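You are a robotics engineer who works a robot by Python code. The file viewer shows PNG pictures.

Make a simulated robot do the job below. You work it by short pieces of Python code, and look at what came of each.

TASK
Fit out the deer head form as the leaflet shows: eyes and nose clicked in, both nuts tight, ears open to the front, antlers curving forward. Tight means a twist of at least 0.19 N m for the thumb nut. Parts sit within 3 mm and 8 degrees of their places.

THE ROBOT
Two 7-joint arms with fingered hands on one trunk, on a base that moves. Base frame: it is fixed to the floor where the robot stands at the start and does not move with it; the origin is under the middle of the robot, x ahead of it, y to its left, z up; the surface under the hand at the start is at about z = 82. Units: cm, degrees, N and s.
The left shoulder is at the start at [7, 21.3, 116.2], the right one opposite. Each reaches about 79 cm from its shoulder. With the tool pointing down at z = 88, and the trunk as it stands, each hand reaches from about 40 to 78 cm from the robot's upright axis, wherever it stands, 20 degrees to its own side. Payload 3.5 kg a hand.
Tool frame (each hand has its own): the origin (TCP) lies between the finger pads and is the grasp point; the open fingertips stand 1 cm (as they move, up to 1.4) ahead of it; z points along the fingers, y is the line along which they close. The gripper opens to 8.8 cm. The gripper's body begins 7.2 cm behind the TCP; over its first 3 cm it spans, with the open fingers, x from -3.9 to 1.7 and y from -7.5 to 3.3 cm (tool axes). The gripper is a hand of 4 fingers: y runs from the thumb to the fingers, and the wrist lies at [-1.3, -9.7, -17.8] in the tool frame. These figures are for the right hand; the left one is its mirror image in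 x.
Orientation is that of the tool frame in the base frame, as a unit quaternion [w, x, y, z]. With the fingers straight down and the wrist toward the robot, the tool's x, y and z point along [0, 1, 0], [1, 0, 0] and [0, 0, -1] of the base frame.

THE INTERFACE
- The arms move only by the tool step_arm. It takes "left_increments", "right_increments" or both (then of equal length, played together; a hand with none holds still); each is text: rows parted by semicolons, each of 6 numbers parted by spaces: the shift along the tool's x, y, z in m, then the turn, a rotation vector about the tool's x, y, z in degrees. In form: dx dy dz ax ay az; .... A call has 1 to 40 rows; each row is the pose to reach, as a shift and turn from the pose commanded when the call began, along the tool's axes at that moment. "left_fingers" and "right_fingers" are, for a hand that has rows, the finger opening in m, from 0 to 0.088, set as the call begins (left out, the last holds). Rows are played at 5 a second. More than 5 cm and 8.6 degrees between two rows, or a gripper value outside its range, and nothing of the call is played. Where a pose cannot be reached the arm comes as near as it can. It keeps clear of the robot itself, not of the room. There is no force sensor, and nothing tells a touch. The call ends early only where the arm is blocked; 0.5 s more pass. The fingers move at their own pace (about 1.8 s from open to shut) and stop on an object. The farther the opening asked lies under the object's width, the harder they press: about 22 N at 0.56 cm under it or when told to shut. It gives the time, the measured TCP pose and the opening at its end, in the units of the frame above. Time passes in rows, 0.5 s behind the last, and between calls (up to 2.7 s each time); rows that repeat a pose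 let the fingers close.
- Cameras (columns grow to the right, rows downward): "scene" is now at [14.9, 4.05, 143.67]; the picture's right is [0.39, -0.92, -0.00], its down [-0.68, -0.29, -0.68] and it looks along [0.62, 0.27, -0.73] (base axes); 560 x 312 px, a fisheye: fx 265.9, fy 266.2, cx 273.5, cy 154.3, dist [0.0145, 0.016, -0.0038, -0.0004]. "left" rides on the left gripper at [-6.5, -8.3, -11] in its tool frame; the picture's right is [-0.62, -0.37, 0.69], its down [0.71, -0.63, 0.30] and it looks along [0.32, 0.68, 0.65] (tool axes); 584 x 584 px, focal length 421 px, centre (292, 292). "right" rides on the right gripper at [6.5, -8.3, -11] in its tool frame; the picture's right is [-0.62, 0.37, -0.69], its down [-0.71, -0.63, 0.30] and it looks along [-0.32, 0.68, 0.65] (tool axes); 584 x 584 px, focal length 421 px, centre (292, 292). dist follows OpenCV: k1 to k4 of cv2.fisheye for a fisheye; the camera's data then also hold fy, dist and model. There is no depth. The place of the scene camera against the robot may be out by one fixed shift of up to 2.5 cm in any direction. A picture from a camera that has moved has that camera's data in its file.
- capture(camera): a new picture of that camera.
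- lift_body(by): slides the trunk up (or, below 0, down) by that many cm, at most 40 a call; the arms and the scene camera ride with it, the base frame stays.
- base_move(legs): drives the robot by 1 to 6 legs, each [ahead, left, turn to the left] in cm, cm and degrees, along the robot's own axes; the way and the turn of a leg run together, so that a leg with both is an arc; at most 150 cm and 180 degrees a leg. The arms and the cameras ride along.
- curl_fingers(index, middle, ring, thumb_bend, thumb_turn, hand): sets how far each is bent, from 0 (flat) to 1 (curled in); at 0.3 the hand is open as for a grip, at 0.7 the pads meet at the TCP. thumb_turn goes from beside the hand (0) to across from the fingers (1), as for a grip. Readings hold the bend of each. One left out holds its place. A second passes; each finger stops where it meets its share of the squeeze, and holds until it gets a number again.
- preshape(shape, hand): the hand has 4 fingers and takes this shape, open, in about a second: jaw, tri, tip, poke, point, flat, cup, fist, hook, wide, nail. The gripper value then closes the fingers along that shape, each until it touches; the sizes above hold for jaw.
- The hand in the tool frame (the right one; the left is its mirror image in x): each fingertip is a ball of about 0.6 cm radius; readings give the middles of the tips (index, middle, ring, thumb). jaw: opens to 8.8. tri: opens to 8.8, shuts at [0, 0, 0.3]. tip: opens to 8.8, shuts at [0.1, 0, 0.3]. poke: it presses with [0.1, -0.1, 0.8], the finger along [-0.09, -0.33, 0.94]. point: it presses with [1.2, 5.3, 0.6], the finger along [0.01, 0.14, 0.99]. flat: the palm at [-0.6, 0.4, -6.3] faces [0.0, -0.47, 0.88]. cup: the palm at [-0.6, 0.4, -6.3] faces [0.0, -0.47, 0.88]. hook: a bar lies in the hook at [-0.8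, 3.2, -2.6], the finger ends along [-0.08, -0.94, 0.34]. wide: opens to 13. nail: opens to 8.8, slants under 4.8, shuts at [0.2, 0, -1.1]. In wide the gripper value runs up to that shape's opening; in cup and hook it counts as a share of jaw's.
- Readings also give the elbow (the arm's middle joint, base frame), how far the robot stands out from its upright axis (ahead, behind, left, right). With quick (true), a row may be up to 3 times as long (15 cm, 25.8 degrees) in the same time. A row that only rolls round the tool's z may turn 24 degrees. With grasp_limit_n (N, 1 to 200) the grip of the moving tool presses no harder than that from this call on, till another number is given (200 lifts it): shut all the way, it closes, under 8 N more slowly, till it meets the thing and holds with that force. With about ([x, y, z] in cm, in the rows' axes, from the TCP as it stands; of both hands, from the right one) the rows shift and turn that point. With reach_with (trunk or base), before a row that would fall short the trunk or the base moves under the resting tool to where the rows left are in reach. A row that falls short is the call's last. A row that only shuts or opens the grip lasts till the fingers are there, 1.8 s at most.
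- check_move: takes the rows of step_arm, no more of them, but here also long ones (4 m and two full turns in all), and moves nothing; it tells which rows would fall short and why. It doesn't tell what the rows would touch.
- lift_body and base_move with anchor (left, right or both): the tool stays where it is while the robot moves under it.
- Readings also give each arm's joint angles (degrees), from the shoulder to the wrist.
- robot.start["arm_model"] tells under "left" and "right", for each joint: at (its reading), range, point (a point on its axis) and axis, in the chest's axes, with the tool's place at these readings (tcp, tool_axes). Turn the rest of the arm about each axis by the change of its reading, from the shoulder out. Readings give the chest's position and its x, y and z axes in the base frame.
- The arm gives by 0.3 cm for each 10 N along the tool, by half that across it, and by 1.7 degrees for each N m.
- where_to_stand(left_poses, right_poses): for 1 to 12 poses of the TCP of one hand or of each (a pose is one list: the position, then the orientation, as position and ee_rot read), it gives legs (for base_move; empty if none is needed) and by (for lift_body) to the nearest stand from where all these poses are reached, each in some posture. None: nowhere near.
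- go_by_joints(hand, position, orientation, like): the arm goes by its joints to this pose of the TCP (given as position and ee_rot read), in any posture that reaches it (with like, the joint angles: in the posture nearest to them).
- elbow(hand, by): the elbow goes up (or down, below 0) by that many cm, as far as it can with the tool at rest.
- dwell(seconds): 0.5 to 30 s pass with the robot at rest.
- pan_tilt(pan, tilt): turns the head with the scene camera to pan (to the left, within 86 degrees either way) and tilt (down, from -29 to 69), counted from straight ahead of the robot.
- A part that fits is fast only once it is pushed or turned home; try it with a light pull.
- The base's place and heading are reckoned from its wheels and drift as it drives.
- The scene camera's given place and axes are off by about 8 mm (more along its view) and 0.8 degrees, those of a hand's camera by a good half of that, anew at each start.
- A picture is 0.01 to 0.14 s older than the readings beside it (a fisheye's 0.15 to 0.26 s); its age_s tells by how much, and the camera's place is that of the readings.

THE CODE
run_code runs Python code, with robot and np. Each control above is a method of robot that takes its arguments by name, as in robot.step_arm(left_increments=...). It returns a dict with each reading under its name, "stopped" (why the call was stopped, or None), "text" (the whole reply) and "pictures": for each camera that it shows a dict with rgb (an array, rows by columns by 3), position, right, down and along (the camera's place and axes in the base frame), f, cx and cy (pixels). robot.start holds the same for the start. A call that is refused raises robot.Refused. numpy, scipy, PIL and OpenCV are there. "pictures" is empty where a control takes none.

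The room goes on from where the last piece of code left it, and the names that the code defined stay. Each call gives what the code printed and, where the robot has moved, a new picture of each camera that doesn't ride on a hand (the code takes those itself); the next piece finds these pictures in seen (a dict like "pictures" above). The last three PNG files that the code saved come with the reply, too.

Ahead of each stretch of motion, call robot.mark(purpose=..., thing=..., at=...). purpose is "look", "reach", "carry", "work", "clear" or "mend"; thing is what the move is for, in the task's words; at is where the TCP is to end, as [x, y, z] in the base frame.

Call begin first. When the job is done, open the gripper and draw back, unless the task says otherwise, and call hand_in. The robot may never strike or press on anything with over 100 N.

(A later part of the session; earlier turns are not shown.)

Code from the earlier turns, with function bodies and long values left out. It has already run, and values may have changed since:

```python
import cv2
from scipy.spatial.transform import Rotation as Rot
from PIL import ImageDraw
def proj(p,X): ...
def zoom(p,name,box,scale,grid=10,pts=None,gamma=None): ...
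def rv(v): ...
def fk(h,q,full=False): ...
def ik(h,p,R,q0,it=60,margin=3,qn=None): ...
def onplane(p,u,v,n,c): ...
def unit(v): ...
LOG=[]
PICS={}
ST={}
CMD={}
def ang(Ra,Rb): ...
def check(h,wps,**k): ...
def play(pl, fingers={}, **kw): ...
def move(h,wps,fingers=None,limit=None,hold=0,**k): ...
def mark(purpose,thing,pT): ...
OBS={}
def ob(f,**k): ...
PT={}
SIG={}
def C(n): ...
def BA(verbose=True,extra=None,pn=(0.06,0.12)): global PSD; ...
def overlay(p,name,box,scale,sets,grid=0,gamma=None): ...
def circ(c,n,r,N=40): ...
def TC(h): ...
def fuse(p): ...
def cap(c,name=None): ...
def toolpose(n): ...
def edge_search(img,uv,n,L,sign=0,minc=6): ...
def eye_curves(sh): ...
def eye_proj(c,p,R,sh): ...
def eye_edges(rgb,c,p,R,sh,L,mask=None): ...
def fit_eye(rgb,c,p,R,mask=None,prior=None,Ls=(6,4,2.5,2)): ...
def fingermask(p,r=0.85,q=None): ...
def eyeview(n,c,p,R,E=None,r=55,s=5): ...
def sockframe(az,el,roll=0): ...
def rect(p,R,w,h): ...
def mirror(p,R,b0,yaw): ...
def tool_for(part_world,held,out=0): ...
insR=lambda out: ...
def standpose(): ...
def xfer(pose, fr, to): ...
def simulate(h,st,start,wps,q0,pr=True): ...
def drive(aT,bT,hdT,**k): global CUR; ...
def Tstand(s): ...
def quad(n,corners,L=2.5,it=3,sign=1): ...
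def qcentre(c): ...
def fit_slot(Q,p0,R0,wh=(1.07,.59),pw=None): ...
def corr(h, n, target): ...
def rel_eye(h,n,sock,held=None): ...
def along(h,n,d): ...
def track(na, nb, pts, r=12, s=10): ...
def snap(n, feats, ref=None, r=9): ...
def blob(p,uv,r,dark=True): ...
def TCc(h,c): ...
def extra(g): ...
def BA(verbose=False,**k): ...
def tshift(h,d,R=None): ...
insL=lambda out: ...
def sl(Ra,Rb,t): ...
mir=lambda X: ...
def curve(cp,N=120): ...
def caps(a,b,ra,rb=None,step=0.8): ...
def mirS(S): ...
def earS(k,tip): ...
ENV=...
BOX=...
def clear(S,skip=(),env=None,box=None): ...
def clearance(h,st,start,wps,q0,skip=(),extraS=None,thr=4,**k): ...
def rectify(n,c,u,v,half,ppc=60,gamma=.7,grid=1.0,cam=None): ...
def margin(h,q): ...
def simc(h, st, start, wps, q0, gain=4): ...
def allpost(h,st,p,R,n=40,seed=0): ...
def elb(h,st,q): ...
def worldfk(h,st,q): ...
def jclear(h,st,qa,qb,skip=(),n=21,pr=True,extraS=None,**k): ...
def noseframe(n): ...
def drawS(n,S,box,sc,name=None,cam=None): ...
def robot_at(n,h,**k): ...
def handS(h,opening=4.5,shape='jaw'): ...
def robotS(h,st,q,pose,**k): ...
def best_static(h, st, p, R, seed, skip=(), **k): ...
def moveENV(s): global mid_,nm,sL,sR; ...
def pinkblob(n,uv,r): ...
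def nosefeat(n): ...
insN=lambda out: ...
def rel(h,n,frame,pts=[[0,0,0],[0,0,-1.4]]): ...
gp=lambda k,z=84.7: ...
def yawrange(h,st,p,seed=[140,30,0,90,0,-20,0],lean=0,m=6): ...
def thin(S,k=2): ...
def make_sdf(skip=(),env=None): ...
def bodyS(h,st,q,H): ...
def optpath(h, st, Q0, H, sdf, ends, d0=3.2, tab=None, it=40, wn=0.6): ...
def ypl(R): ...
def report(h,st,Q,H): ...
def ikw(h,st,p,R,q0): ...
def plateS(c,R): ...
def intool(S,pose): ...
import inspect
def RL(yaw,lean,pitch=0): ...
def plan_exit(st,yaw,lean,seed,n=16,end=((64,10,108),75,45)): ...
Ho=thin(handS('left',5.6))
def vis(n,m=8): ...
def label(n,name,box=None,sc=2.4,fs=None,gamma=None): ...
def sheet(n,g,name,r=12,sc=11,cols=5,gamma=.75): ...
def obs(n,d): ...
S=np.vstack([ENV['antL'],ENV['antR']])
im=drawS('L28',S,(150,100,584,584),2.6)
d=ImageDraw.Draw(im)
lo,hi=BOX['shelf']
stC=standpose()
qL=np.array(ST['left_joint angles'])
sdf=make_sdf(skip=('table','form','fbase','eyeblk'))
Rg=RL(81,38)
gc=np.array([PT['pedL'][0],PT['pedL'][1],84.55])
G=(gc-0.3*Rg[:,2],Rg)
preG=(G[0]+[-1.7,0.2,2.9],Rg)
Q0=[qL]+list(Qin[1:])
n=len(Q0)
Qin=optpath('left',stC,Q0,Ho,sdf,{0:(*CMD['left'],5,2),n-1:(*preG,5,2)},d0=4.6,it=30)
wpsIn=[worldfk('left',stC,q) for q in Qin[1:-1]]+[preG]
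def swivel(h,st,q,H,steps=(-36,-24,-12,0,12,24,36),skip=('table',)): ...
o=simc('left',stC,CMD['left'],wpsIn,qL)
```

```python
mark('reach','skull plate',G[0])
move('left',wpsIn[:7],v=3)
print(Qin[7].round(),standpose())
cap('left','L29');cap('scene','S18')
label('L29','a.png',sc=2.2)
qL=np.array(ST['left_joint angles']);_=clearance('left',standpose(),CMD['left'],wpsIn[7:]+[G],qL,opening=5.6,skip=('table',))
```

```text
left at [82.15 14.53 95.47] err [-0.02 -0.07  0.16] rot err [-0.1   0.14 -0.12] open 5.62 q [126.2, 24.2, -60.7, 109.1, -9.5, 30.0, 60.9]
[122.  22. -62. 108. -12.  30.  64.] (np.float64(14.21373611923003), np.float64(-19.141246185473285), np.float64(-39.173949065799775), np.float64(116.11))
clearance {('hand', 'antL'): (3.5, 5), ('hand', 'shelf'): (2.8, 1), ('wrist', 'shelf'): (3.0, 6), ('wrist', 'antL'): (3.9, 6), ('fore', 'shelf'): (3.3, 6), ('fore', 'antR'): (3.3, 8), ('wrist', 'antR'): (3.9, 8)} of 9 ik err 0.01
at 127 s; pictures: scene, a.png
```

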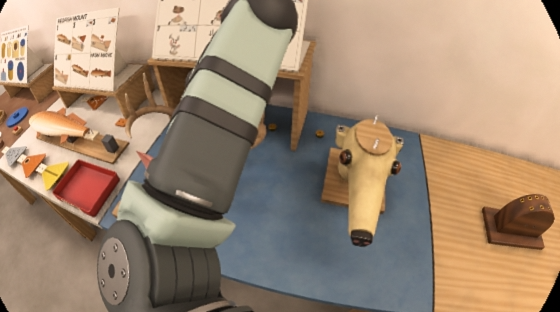

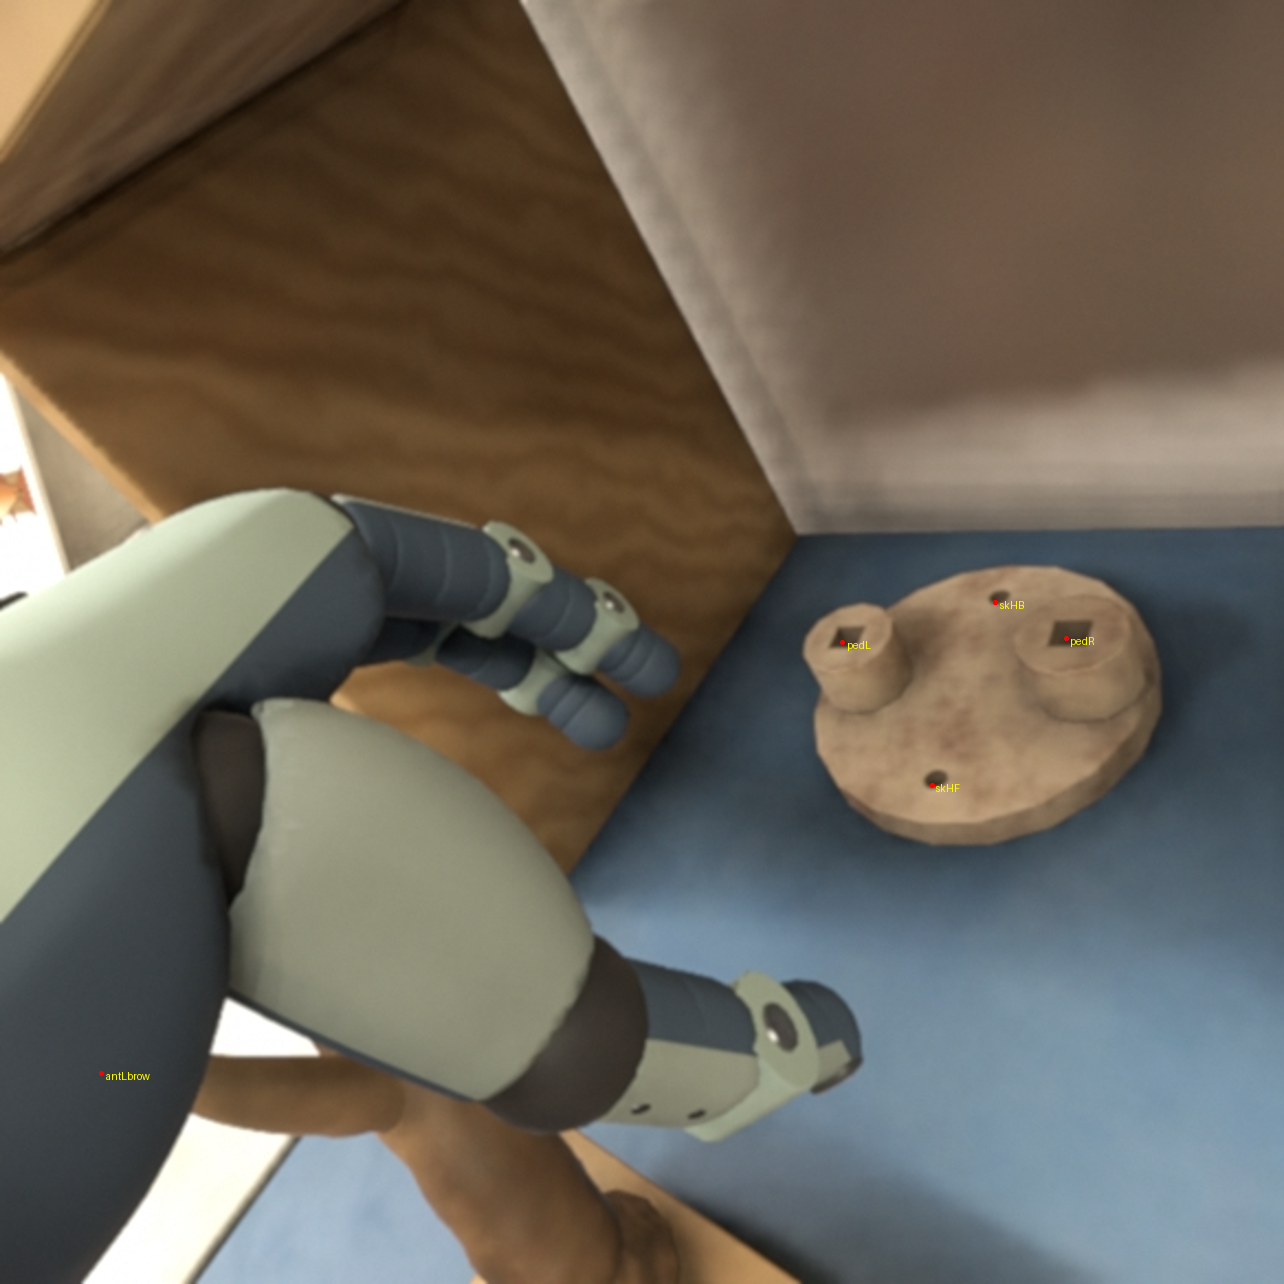

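```python
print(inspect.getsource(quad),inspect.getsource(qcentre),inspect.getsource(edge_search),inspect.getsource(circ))
from scipy import ndimage as ndi
def blob(n,uv,r=12,frac=.35,dark=True,up=6):
    u,v=int(round(uv[0])),int(round(uv[1]));a=PICS[n]['rgb'].astype('float32').mean(2);a=np.pad(a,r+1,mode='edge')[v+1:v+2*r+2,u+1:u+2*r+2]
    A=cv2.resize(a,None,fx=up,fy=up,interpolation=cv2.INTER_CUBIC);A=A if dark else -A
    c=A.shape[0]//2;k=int(up*r*.45);sub=ndi.gaussian_filter(A,up*.7)[c-k:c+k,c-k:c+k];j,i=np.unravel_index(sub.argmin(),sub.shape);j+=c-k;i+=c-k
    bg=np.median(A)
    for _ in range(3):
        lab,_n=ndi.label(A<bg-frac*(bg-sub.min()));m=ndi.binary_fill_holes(lab==lab[j,i]);ring=ndi.binary_dilation(m,iterations=3*up)&~ndi.binary_dilation(m,iterations=2*up);bg=np.median(A[ring])
    y,x=np.nonzero(m);return ((x.mean()+.5)/up-.5+u-r,(y.mean()+.5)/up-.5+v-r)
g={f:blob('L29',proj(C('L29'),PT[f])+[2,-2],r=16 if f[0]=='p' else 10) for f in ('pedL','pedR','skHF','skHB')};print(g)
sheet('L29',g,'a.png',r=14,cols=4)
```

```text
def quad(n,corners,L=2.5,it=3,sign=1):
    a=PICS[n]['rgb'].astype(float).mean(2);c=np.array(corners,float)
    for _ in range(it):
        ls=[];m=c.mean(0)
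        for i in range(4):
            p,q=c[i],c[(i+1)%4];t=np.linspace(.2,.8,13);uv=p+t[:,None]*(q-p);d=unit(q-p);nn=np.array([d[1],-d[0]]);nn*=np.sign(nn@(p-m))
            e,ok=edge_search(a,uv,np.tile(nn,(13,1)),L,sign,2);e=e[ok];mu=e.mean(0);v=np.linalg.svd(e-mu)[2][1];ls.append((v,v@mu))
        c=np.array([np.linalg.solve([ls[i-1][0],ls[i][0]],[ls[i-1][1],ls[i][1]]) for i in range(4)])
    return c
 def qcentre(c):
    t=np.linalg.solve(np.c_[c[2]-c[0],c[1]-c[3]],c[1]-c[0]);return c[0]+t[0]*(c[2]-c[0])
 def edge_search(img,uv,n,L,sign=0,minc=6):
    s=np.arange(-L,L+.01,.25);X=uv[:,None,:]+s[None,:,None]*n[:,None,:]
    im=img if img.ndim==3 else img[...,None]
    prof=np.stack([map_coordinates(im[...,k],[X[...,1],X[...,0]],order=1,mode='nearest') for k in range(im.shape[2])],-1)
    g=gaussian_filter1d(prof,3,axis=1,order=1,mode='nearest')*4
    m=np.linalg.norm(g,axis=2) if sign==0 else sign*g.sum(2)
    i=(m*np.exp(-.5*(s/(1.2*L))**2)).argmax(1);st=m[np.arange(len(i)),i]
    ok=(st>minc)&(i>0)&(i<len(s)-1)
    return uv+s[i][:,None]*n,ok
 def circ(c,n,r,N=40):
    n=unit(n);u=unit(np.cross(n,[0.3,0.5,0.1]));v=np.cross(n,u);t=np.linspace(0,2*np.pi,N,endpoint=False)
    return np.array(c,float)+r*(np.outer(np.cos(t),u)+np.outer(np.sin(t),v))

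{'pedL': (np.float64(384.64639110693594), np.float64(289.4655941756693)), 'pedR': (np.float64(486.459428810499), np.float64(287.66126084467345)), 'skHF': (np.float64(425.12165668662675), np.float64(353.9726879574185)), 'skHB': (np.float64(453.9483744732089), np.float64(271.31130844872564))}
at 127 s; pictures: a.png
```

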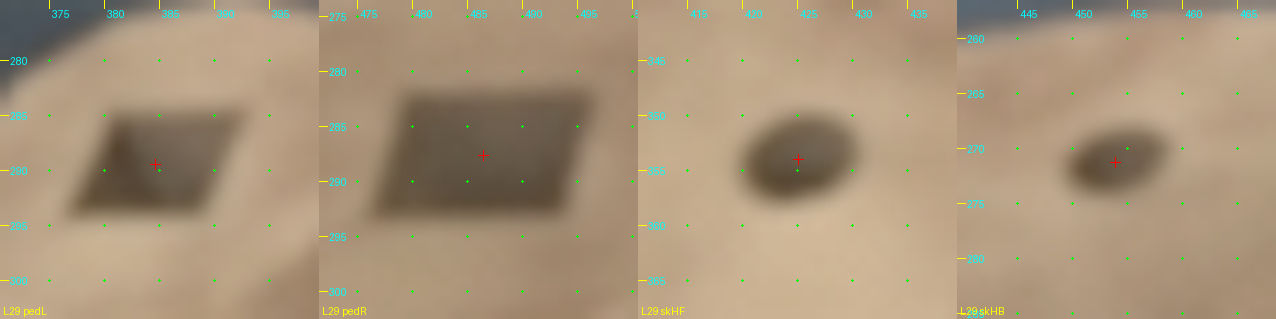

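```python
cL=quad('L29',[(380.5,284.5),(392.7,284.3),(389,293.7),(376.3,294.2)]);cR=quad('L29',[(479,282),(496.7,281.7),(493.8,293.2),(476,293.2)])
cL28=quad('L28',[(506.7,264.5),(515.7,268),(511.6,274),(502.2,270.7)])
print(cL.round(1),cR.round(1),cL28.round(1))
obs('L29',{'pedL':qcentre(cL),'pedR':qcentre(cR),'skHF':g['skHF'],'skHB':g['skHB']});obs('L28',{'pedL':qcentre(cL28)})
BA()
for f in ['pedL','pedR','skHF','skHB']: print(f,PT[f],PSD[f])
from scipy.optimize import least_squares
def fitsq(Qs,c0,yaw0,square=True):
    def pts(x):
        R=rv([0,0,x[3]])@rv([x[4],x[5],0]);w=x[6]/2;h=(x[6] if square else x[7])/2
        return x[:3]+np.array([[w,h,0],[w,-h,0],[-w,-h,0],[-w,h,0]])@R.T
    def res(x): return np.r_[np.concatenate([((proj(C(n),pts(x))-q)-(proj(C(n),pts(x))-q).mean(0)).ravel() for n,q in Qs.items()])/.25,(x[:3]-c0)/.02,(x[7]-1)*.01]
    s=least_squares(res,np.r_[c0,yaw0,0,0,1,1]);return s.x.round(2),np.sqrt(np.diag(np.linalg.pinv(s.jac.T@s.jac))).round(2),round(float(s.cost),1)
print(fitsq({'L29':cL,'L28':cL28},PT['pedL'],8));print(fitsq({'L29':cR},PT['pedR'],8))
zoom(PICS['L29'],'a.png',(350,240,550,400),7,grid=0,gamma=.8)
```

```text
[[381.1 284.9]
 [393.3 284.2]
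 [388.9 294.1]
 [376.5 294. ]] [[479.4 282. ]
 [497.  281.7]
 [493.5 293. ]
 [476.  293.6]] [[506.9 264.5]
 [516.2 267.8]
 [511.2 273.9]
 [501.9 270.6]]
rms 0.5196855828187613 prior rms 0.45470175006150576 it 2
  outlier baseBL L0 [-2.55  0.12]
  outlier tabFL L1 [ 3.18 -0.43]
  outlier antLbase L1 [-0.76  2.28]
  outlier baseFL R27 [-0.71  1.91]
  outlier pup1 R5 [1.97 0.86]
  outlier antRtip R5 [-0.24  2.35]
left [-0.2  -0.01  0.29  0.29  0.34  0.79] +- [0.05 0.05 0.05 0.07 0.08 0.07]
right [-0.22 -0.02 -1.03 -0.51  0.03  0.74] +- [0.05 0.05 0.05 0.09 0.08 0.08]
pedL [95.13 22.54 85.49] [0.14 0.12 0.16]
pedR [96.14 15.47 85.38] [0.15 0.1  0.15]
skHF [91.66 18.49 83.26] [0.13 0.11 0.17]
skHB [99.55 19.53 83.26] [0.15 0.11 0.15]
(array([95.13, 22.54, 85.49,  8.01, -0.18,  1.94,  1.02,  1.  ]), array([  0.02,   0.02,   0.02,   0.8 ,   1.34,   1.33,   0.01, 100.  ]), 0.8)
(array([96.14, 15.47, 85.38,  7.68, -0.17,  2.27,  1.06,  1.  ]), array([  0.02,   0.02,   0.02,   0.78,   1.34,   1.33,   0.01, 100.  ]), 0.8)
at 127 s; pictures: a.png
```

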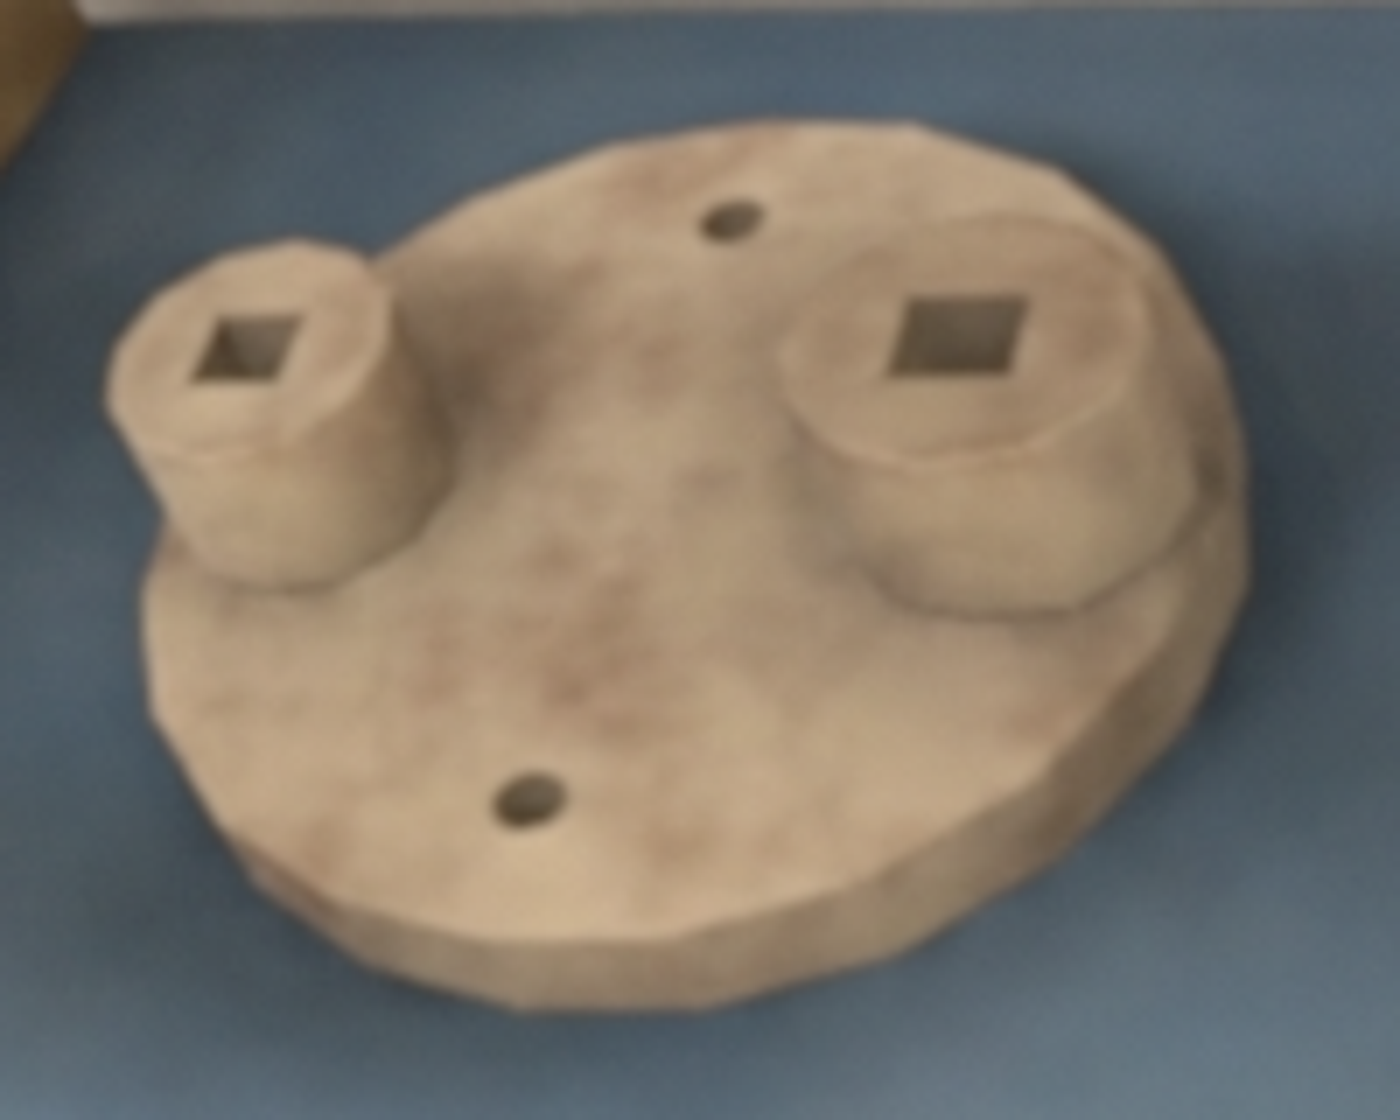

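```python
gc=np.array([PT['pedL'][0],PT['pedL'][1],84.55]);G=(gc-0.3*Rg[:,2],Rg);preG=(G[0]+[-1.6,0.2,2.7],Rg)
w2=wpsIn[7:-1]+[preG]
_=clearance('left',standpose(),CMD['left'],w2+[G],qL,opening=5.6,skip=('table',))
move('left',w2,v=2.4)
cap('left','L30');cap('scene','S19')
label('L30','a.png',sc=2.2)
qL=np.array(ST['left_joint angles']);swivel('left',standpose(),qL,Ho);swivel('left',standpose(),ikw('left',standpose(),*G,qL),Ho)
```

```text
clearance {('hand', 'antL'): (3.5, 5), ('hand', 'shelf'): (2.8, 1), ('wrist', 'shelf'): (2.9, 6), ('wrist', 'antL'): (4.0, 6), ('fore', 'shelf'): (3.2, 6), ('fore', 'antR'): (3.3, 8), ('wrist', 'antR'): (3.9, 8)} of 9 ik err 0.01
left at [93.38 22.84 87.4 ] err [ 0.03  0.07 -0.09] rot err [-0.13  0.11 -0.05] open 5.62 q [108.2, 51.9, -35.6, 59.4, 3.6, 3.1, 83.3]
J3 -52 ez 116 antR 2.3 | J3 -47 ez 118 shelf 2.5 | J3 -41 ez 119 shelf 2.5 | J3 -36 ez 119 shelf 2.5 | J3 -30 ez 120 shelf 2.4 | J3 -24 ez 120 shelf 2.4 | J3 -18 ez 120 shelf 2.3
J3 -45 ez 113 antR 0.8 | J3 -39 ez 114 antR 1.6 | J3 -32 ez 114 antR 2.5 | J3 -25 ez 115 antR 3.4 | J3 -18 ez 115 shelf 3.5 | J3 -11 ez 115 shelf 3.4 | J3 -3 ez 115 shelf 3.2
at 130 s; pictures: scene, a.png
```

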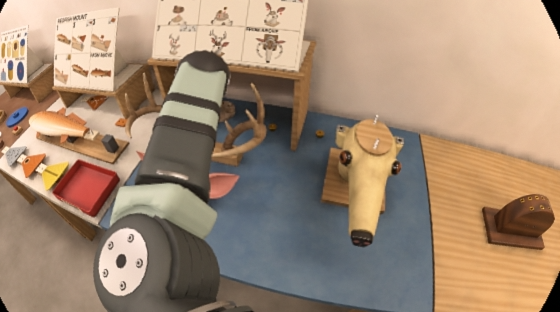

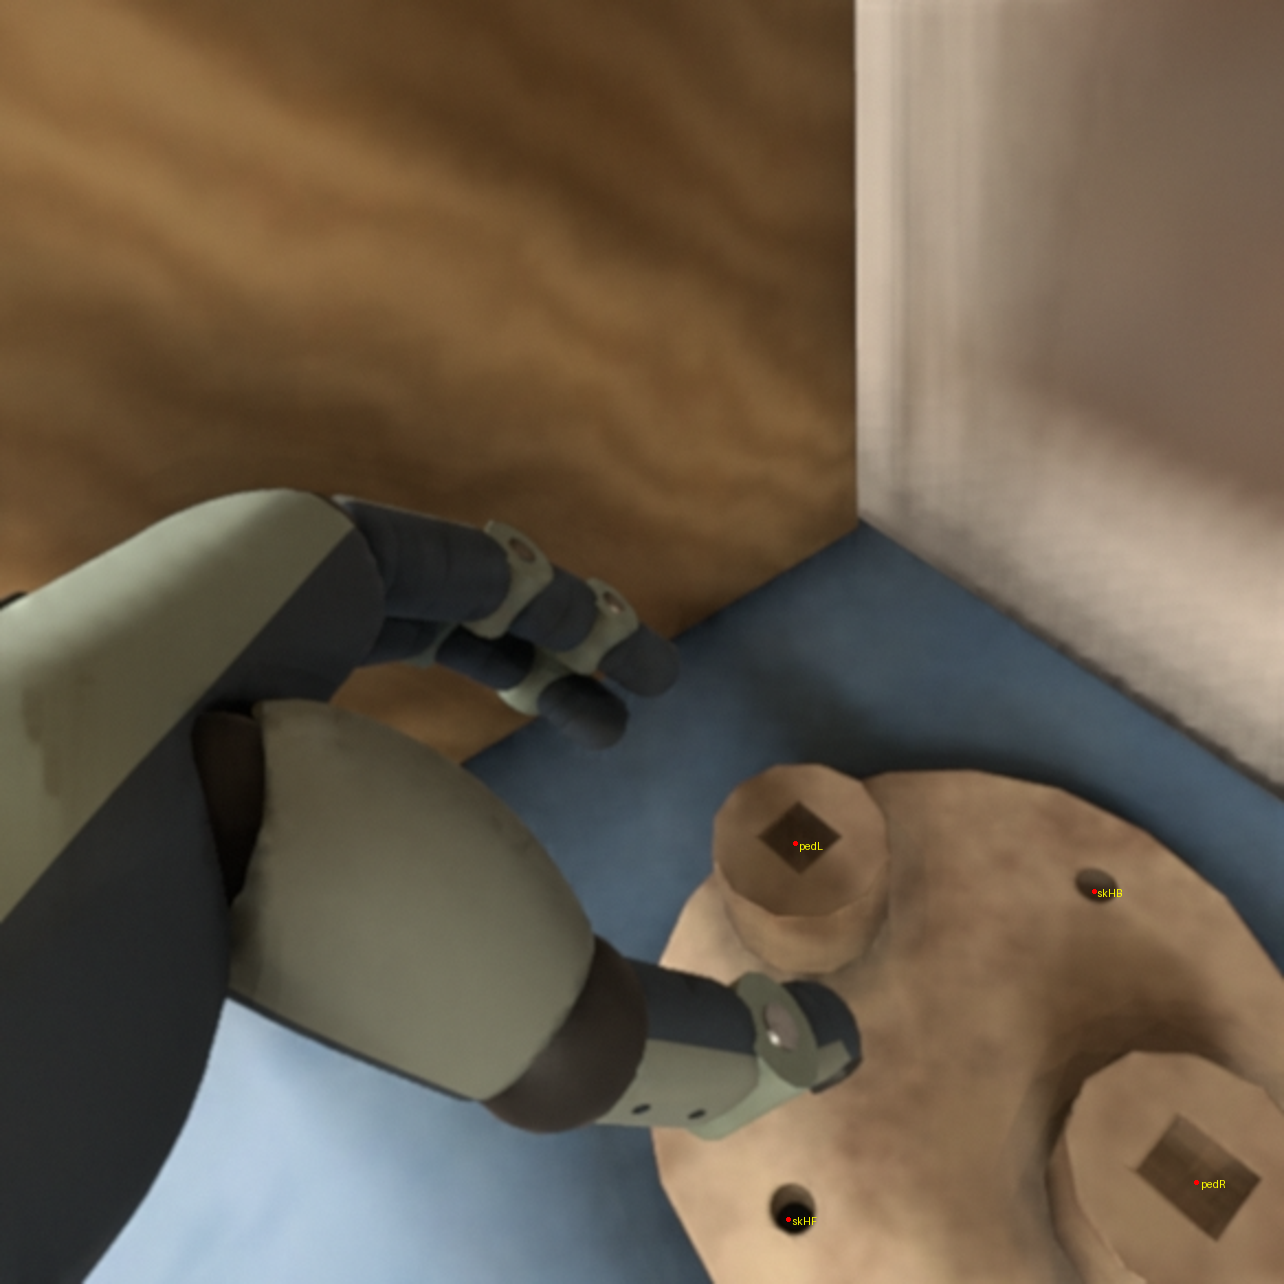

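```python
def ring(n,c,r,nrm=(0,0,1),L=2.5,sign=1,it=4,cam=None,keep=None,minc=2,off=(0,0)):
    # fit a circle in a plane through c; returns picture point of its centre, its 3D centre and radius
    cam=cam or C(n);a=PICS[n]['rgb'].astype(float);nrm=unit(nrm);c=np.array(c,float);c=onplane(cam,*(proj(cam,c)+off),nrm,c@nrm)
    u=unit(np.cross(nrm,[0.3,0.5,0.1]));v=np.cross(nrm,u)
    for _ in range(it):
        uv=proj(cam,circ(c,nrm,r,48));t=np.roll(uv,-1,0)-np.roll(uv,1,0);nn=np.c_[t[:,1],-t[:,0]];nn/=np.linalg.norm(nn,axis=1)[:,None];nn*=np.sign(((uv-uv.mean(0))*nn).sum(1))[:,None]
        e,ok=edge_search(a,uv,nn,L,sign,minc)
        if keep is not None: ok&=keep(uv,nn)
        X=np.array([onplane(cam,*p,nrm,c@nrm) for p in e[ok]]);P=np.c_[(X-c)@u,(X-c)@v]
        s=least_squares(lambda x:np.linalg.norm(P-x[:2],axis=1)-x[2],[0,0,r],loss='soft_l1',f_scale=.015);c=c+s.x[0]*u+s.x[1]*v;r=s.x[2]
    ring.e=e[ok];return proj(cam,c),c,r
def sq(c,R,w=1.03): return c+np.array([[1,1,0],[1,-1,0],[-1,-1,0],[-1,1,0]])@R.T*w/2
n='L30';cam=C(n);Rp_=rv([0,0,7.8]);g={}
for f in ('pedL','pedR'):
    q_=quad(n,proj(cam,sq(PT[f],Rp_))+[1.5,-2],L=3.5);g[f]=qcentre(q_);print(f,fitsq({n:q_},PT[f],8))
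for f in ('skHF','skHB'):
    g[f],c_,r_=ring(n,PT[f],.35,L=3,off=(1.5,-3));print(f,c_,r_)
for f in ('skHF','skHB'):
    uv,c_,r_=ring('L29',PT[f],.35);print('L29',f,uv,OBS[f]['L29'],r_);ob(f,L29=uv)
sheet(n,g,'a.png',r=24,sc=7,cols=4);obs(n,g)
for f in g: SIG[f]=.35
BA()
for f in ['pedL','pedR','skHF','skHB']: print(f,PT[f],PSD[f],[(k,(proj(C(k),PT[f])-OBS[f][k]).round(1)) for k in OBS[f]])
print(toolpose(n)[0],CMD['left'][0])
```

```text
pedL (array([95.13, 22.54, 85.49,  7.54,  1.09, -0.64,  1.03,  1.  ]), array([  0.02,   0.02,   0.02,   0.54,   1.42,   1.42,   0.01, 100.  ]), 1.5)
pedR (array([96.14, 15.47, 85.38,  7.75, -0.59,  0.44,  1.07,  1.  ]), array([  0.02,   0.02,   0.02,   0.29,   1.28,   1.26,   0.01, 100.  ]), 1.7)
skHF [91.8  18.56 83.26] 0.3498640582044905
skHB [99.68 19.58 83.26] 0.3535733072923569
L29 skHF [425.19 353.89] (np.float64(425.12165668662675), np.float64(353.9726879574185)) 0.334958586565464
L29 skHB [454.1  271.16] (np.float64(453.9483744732089), np.float64(271.31130844872564)) 0.3255661437484179
rms 0.5248594710326666 prior rms 0.4560294415666903 it 2
  outlier baseBL L0 [-2.52  0.01]
  outlier tabFL L1 [ 3.24 -0.35]
  outlier antLbase L1 [-0.76  2.3 ]
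  outlier baseFL R27 [-0.69  1.95]
  outlier pup1 R5 [1.96 0.87]
  outlier antRtip R5 [-0.24  2.28]
left [-0.21 -0.01  0.29  0.29  0.34  0.77] +- [0.05 0.05 0.05 0.07 0.07 0.07]
right [-0.22 -0.02 -1.04 -0.52  0.05  0.74] +- [0.05 0.05 0.05 0.09 0.08 0.08]
pedL [95.25 22.61 85.41] [0.07 0.08 0.1 ] [('R2', array([-0., -0.])), ('R3', array([-0. , -0.2])), ('L1', array([ 0.2, -0. ])), ('L28', array([ 0.1, -0.2])), ('S16', array([ 0. , -0.1])), ('L29', array([ 0.2, -0. ])), ('L30', array([-0.1,  0. ]))]
pedR [96.18 15.49 85.37] [0.07 0.07 0.09] [('R2', array([0. , 0.1])), ('R4', array([0.2, 0.2])), ('L0', array([0. , 0.2])), ('L1', array([ 0.1, -0. ])), ('L29', array([-0.2,  0. ])), ('L30', array([ 0.1, -0. ]))]
skHF [91.76 18.55 83.18] [0.07 0.07 0.09] [('R2', array([-0.1,  0.1])), ('R3', array([ 0., -0.])), ('S0', array([-0. ,  0.2])), ('L1', array([-0.2,  0. ])), ('L28', array([ 0. , -0.1])), ('S16', array([-0.1, -0. ])), ('L29', array([0. , 0.1])), ('L30', array([0., 0.]))]
skHB [99.66 19.57 83.19] [0.09 0.08 0.11] [('R2', array([ 0., -0.])), ('R3', array([0., 0.])), ('R4', array([-0.1, -0. ])), ('L0', array([0.1, 0.2])), ('L1', array([-0.2, -0.2])), ('L28', array([-0.1,  0.2])), ('S16', array([ 0.2, -0.4])), ('L29', array([-0., -0.])), ('L30', array([-0.,  0.]))]
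[93.27 22.83 87.57] [93.34 22.77 87.49]
at 130 s; pictures: a.png
```

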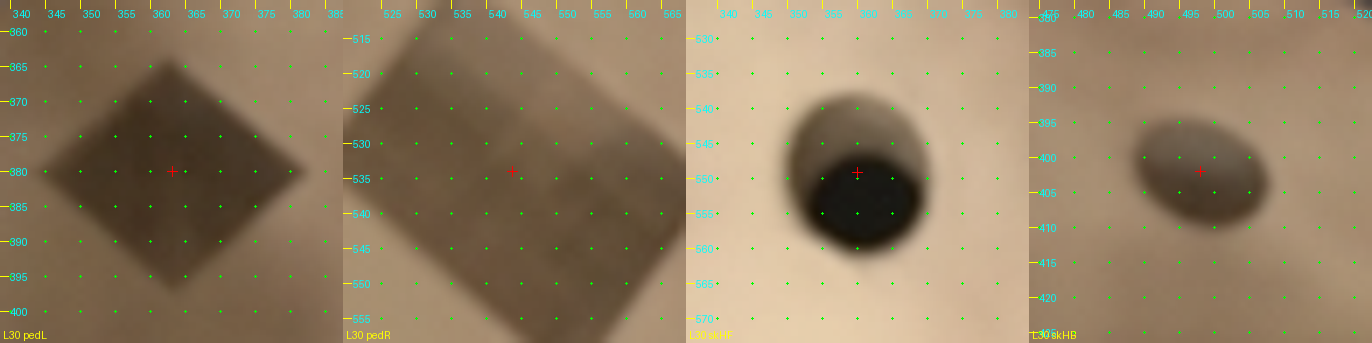

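```python
gc=np.array([PT['pedL'][0],PT['pedL'][1],84.5]);G=(gc-0.3*Rg[:,2],Rg);Gc=corr('left','L30',G);print(G[0],Gc[0],ang(Gc[1],Rg))
Gc=(Gc[0],Rg)
mark('reach','skull plate',Gc[0])
move('left',[Gc],v=1.3)
play({'left':[Gc]},{'left':0},grasp_limit_n=22)
cap('left','L31');print(ST['left_fingertips'],ST['left_opening'])
label('L31','a.png',sc=2.2)
```

```text
[95.07 22.64 84.74] [95.14 22.59 84.65] 0.2617041888494954
left at [95.14 22.55 84.82] err [ 0.01 -0.04  0.17] rot err [-0.04  0.2   0.1 ] open 5.62 q [94.2, 53.6, -25.6, 46.3, 4.4, -2.1, 85.9]
left at [95.16 22.52 84.83] err [ 0.02 -0.06  0.18] rot err [-0.14  0.23  0.07] open 2.23 q [94.2, 53.6, -25.7, 46.3, 4.4, -2.1, 85.9]
[[-0.83, 1.63, 0.37], [0.8, 1.92, 0.2], [2.01, -0.65, -5.11], [0.03, -1.97, 0.11]] 2.23
at 133 s; pictures: scene, a.png
```

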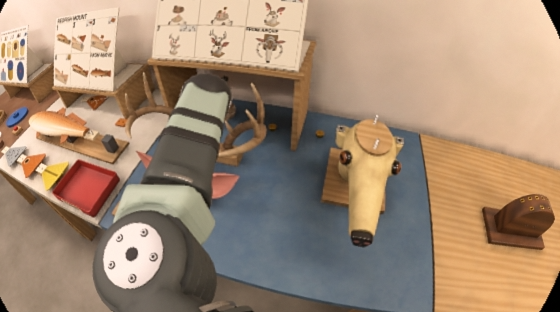

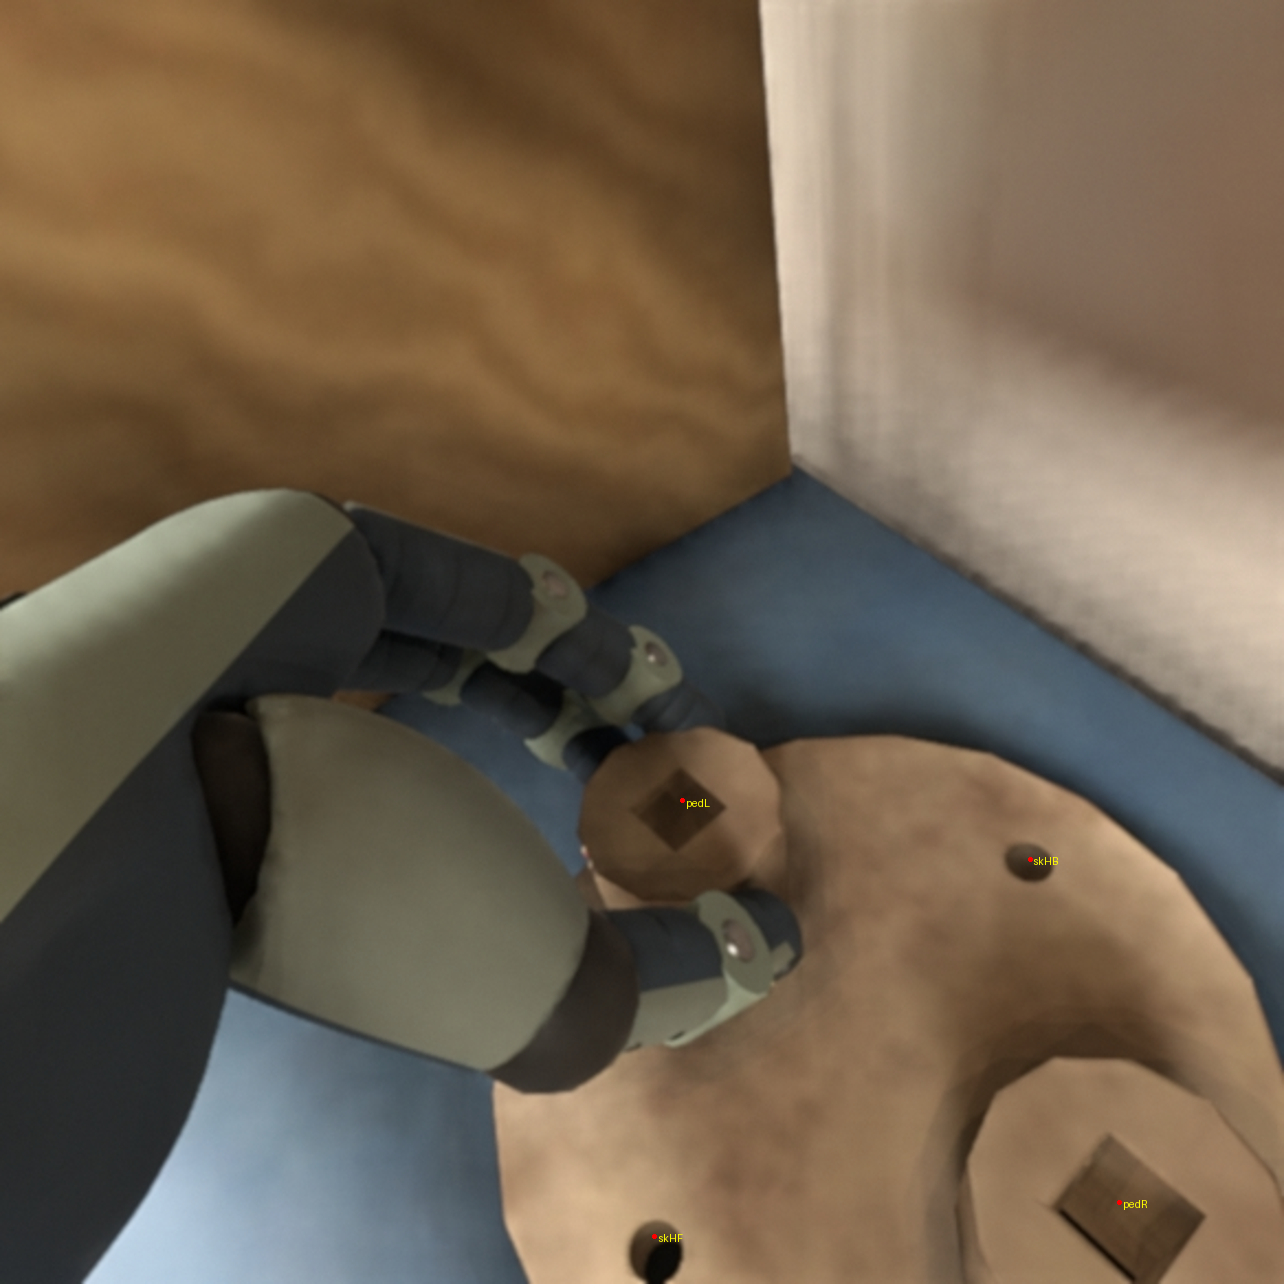

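```python
PM={'skHF':np.array([-3.99,0,0]),'skHB':np.array([3.99,0,0]),'pedL':np.array([0,3.59,2.2]),'pedR':np.array([0,-3.59,2.2])}
def plate_edges(use):
    E=[]
    for f in use:
        c=PM[f]
        if f[0]=='s':
            t=np.linspace(0,2*np.pi,28,endpoint=False);d=np.c_[np.cos(t),np.sin(t),0*t];E+=[(c+.35*x,x,f) for x in d]
        else:
            for x,y in (([1,0,0],[0,1,0]),([-1,0,0],[0,1,0]),([0,1,0],[1,0,0]),([0,-1,0],[1,0,0])):
                E+=[(c+.52*np.array(x)+s*np.array(y),np.array(x,float),f) for s in np.linspace(-.36,.36,9)]
    return np.array([e[0] for e in E]),np.array([e[1] for e in E]),np.array([e[2] for e in E])
def fit_plate(n,pose,cam,use=('skHF','skHB','pedL','pedR'),Ls=(9,6,4,2.5,2,2),name=None,box=(220,300,584,584)):
    a=PICS[n]['rgb'].astype(float);P,N,F=plate_edges(use);p,R=pose;H_,W_=a.shape[:2];bias=np.zeros(len(use));fi=np.array([use.index(f) for f in F])
    for L in Ls:
        uv=proj(cam,P@R.T+p);T=np.cross([0,0,1],N);t=proj(cam,(P+.01*T)@R.T+p)-uv;nn=np.c_[t[:,1],-t[:,0]];nn/=np.linalg.norm(nn,axis=1)[:,None];nn*=np.sign(((proj(cam,(P+.01*N)@R.T+p)-uv)*nn).sum(1))[:,None]
        e,ok=edge_search(a,uv,nn,L,1,1.5);ok&=(e[:,0]>2)&(e[:,0]<W_-3)&(e[:,1]>2)&(e[:,1]<H_-3)
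        def res(x): return np.r_[(((proj(cam,P@(rv(x[3:6])@R).T+p+x[:3])-e)*nn).sum(1)+x[6:][fi])[ok]/.3,x[:3]/1,x[3:6]/8,x[6:]/.25]
        s=least_squares(res,np.zeros(6+len(use)),loss='cauchy',f_scale=1.5 if L<5 else 8);p,R=p+s.x[:3],rv(s.x[3:6])@R
    sd=np.sqrt(np.diag(np.linalg.pinv(s.jac.T@s.jac)))
    print(n,'edges',ok.sum(),'rms px',round(float(np.sqrt(np.median(s.fun[:ok.sum()]**2))*.3),2),'bias',s.x[6:].round(2),'sd',sd[:6].round(2))
    if name: overlay(PICS[n],name,box,3.6,[proj(cam,P@R.T+p)],gamma=.8)
    return p,R
plW=((PT['skHF']+PT['skHB'])/2,rv([0,0,7.4]))
w30=fit_plate('L30',plW,C('L30'),Ls=(3,2,2));print(w30[0],Rot.from_matrix(w30[1]).as_rotvec(degrees=True))
w31=fit_plate('L31',plW,C('L31'),name='a.png');print(w31[0],Rot.from_matrix(w31[1]).as_rotvec(degrees=True))
t,R=toolpose('L31');h31=(R.T@(w31[0]-t),R.T@w31[1])
mark('carry','skull plate',[74.3,-26.2,105.5])
move('left',[(CMD['left'][0]+[-.6,-.3,1.3],Rg)],v=.6)
cap('left','L32');h32=fit_plate('L32',h31,TC('left'),name='b.png')
t,R=toolpose('L32');print(h31[0],h32[0],'turn in grip (world axes)',R@Rot.from_matrix(h32[1]@h31[1].T).as_rotvec(degrees=True),'world',t+R@h32[0],Rot.from_matrix(R@h32[1]).as_rotvec(degrees=True));print(ST['left_fingertips'])
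```

```text
L30 edges 128 rms px 0.14 bias [0.05 0.09 0.1  0.48] sd [0.   0.   0.01 0.08 0.06 0.03]
[95.71 19.06 83.19] [0.25 0.01 7.43]
L31 edges 120 rms px 0.13 bias [0.12 0.1  0.22 0.4 ] sd [0.   0.   0.01 0.08 0.05 0.03]
[95.63 18.94 83.26] [0.24 0.16 8.35]
left at [94.56 22.26 86.02] err [ 0.02 -0.02  0.07] rot err [0.1  0.16 0.03] open 2.09 q [101.0, 52.7, -29.7, 52.4, 4.9, 0.2, 84.2]
L32 edges 114 rms px 0.12 bias [0.14 0.13 0.22 0.42] sd [0.   0.   0.01 0.08 0.05 0.05]
[ 0.2  -3.55  1.88] [ 0.37 -3.54  1.96] turn in grip (world axes) [ 1.7   0.18 -0.34] world [94.96 18.74 84.25] [2.17 0.14 7.95]
[[-0.68, 1.48, 0.35], [0.76, 1.78, 0.27], [2.09, -0.3, -5.53], [0.08, -2.06, 0.17]]
at 135 s; pictures: scene, a.png, b.png
```

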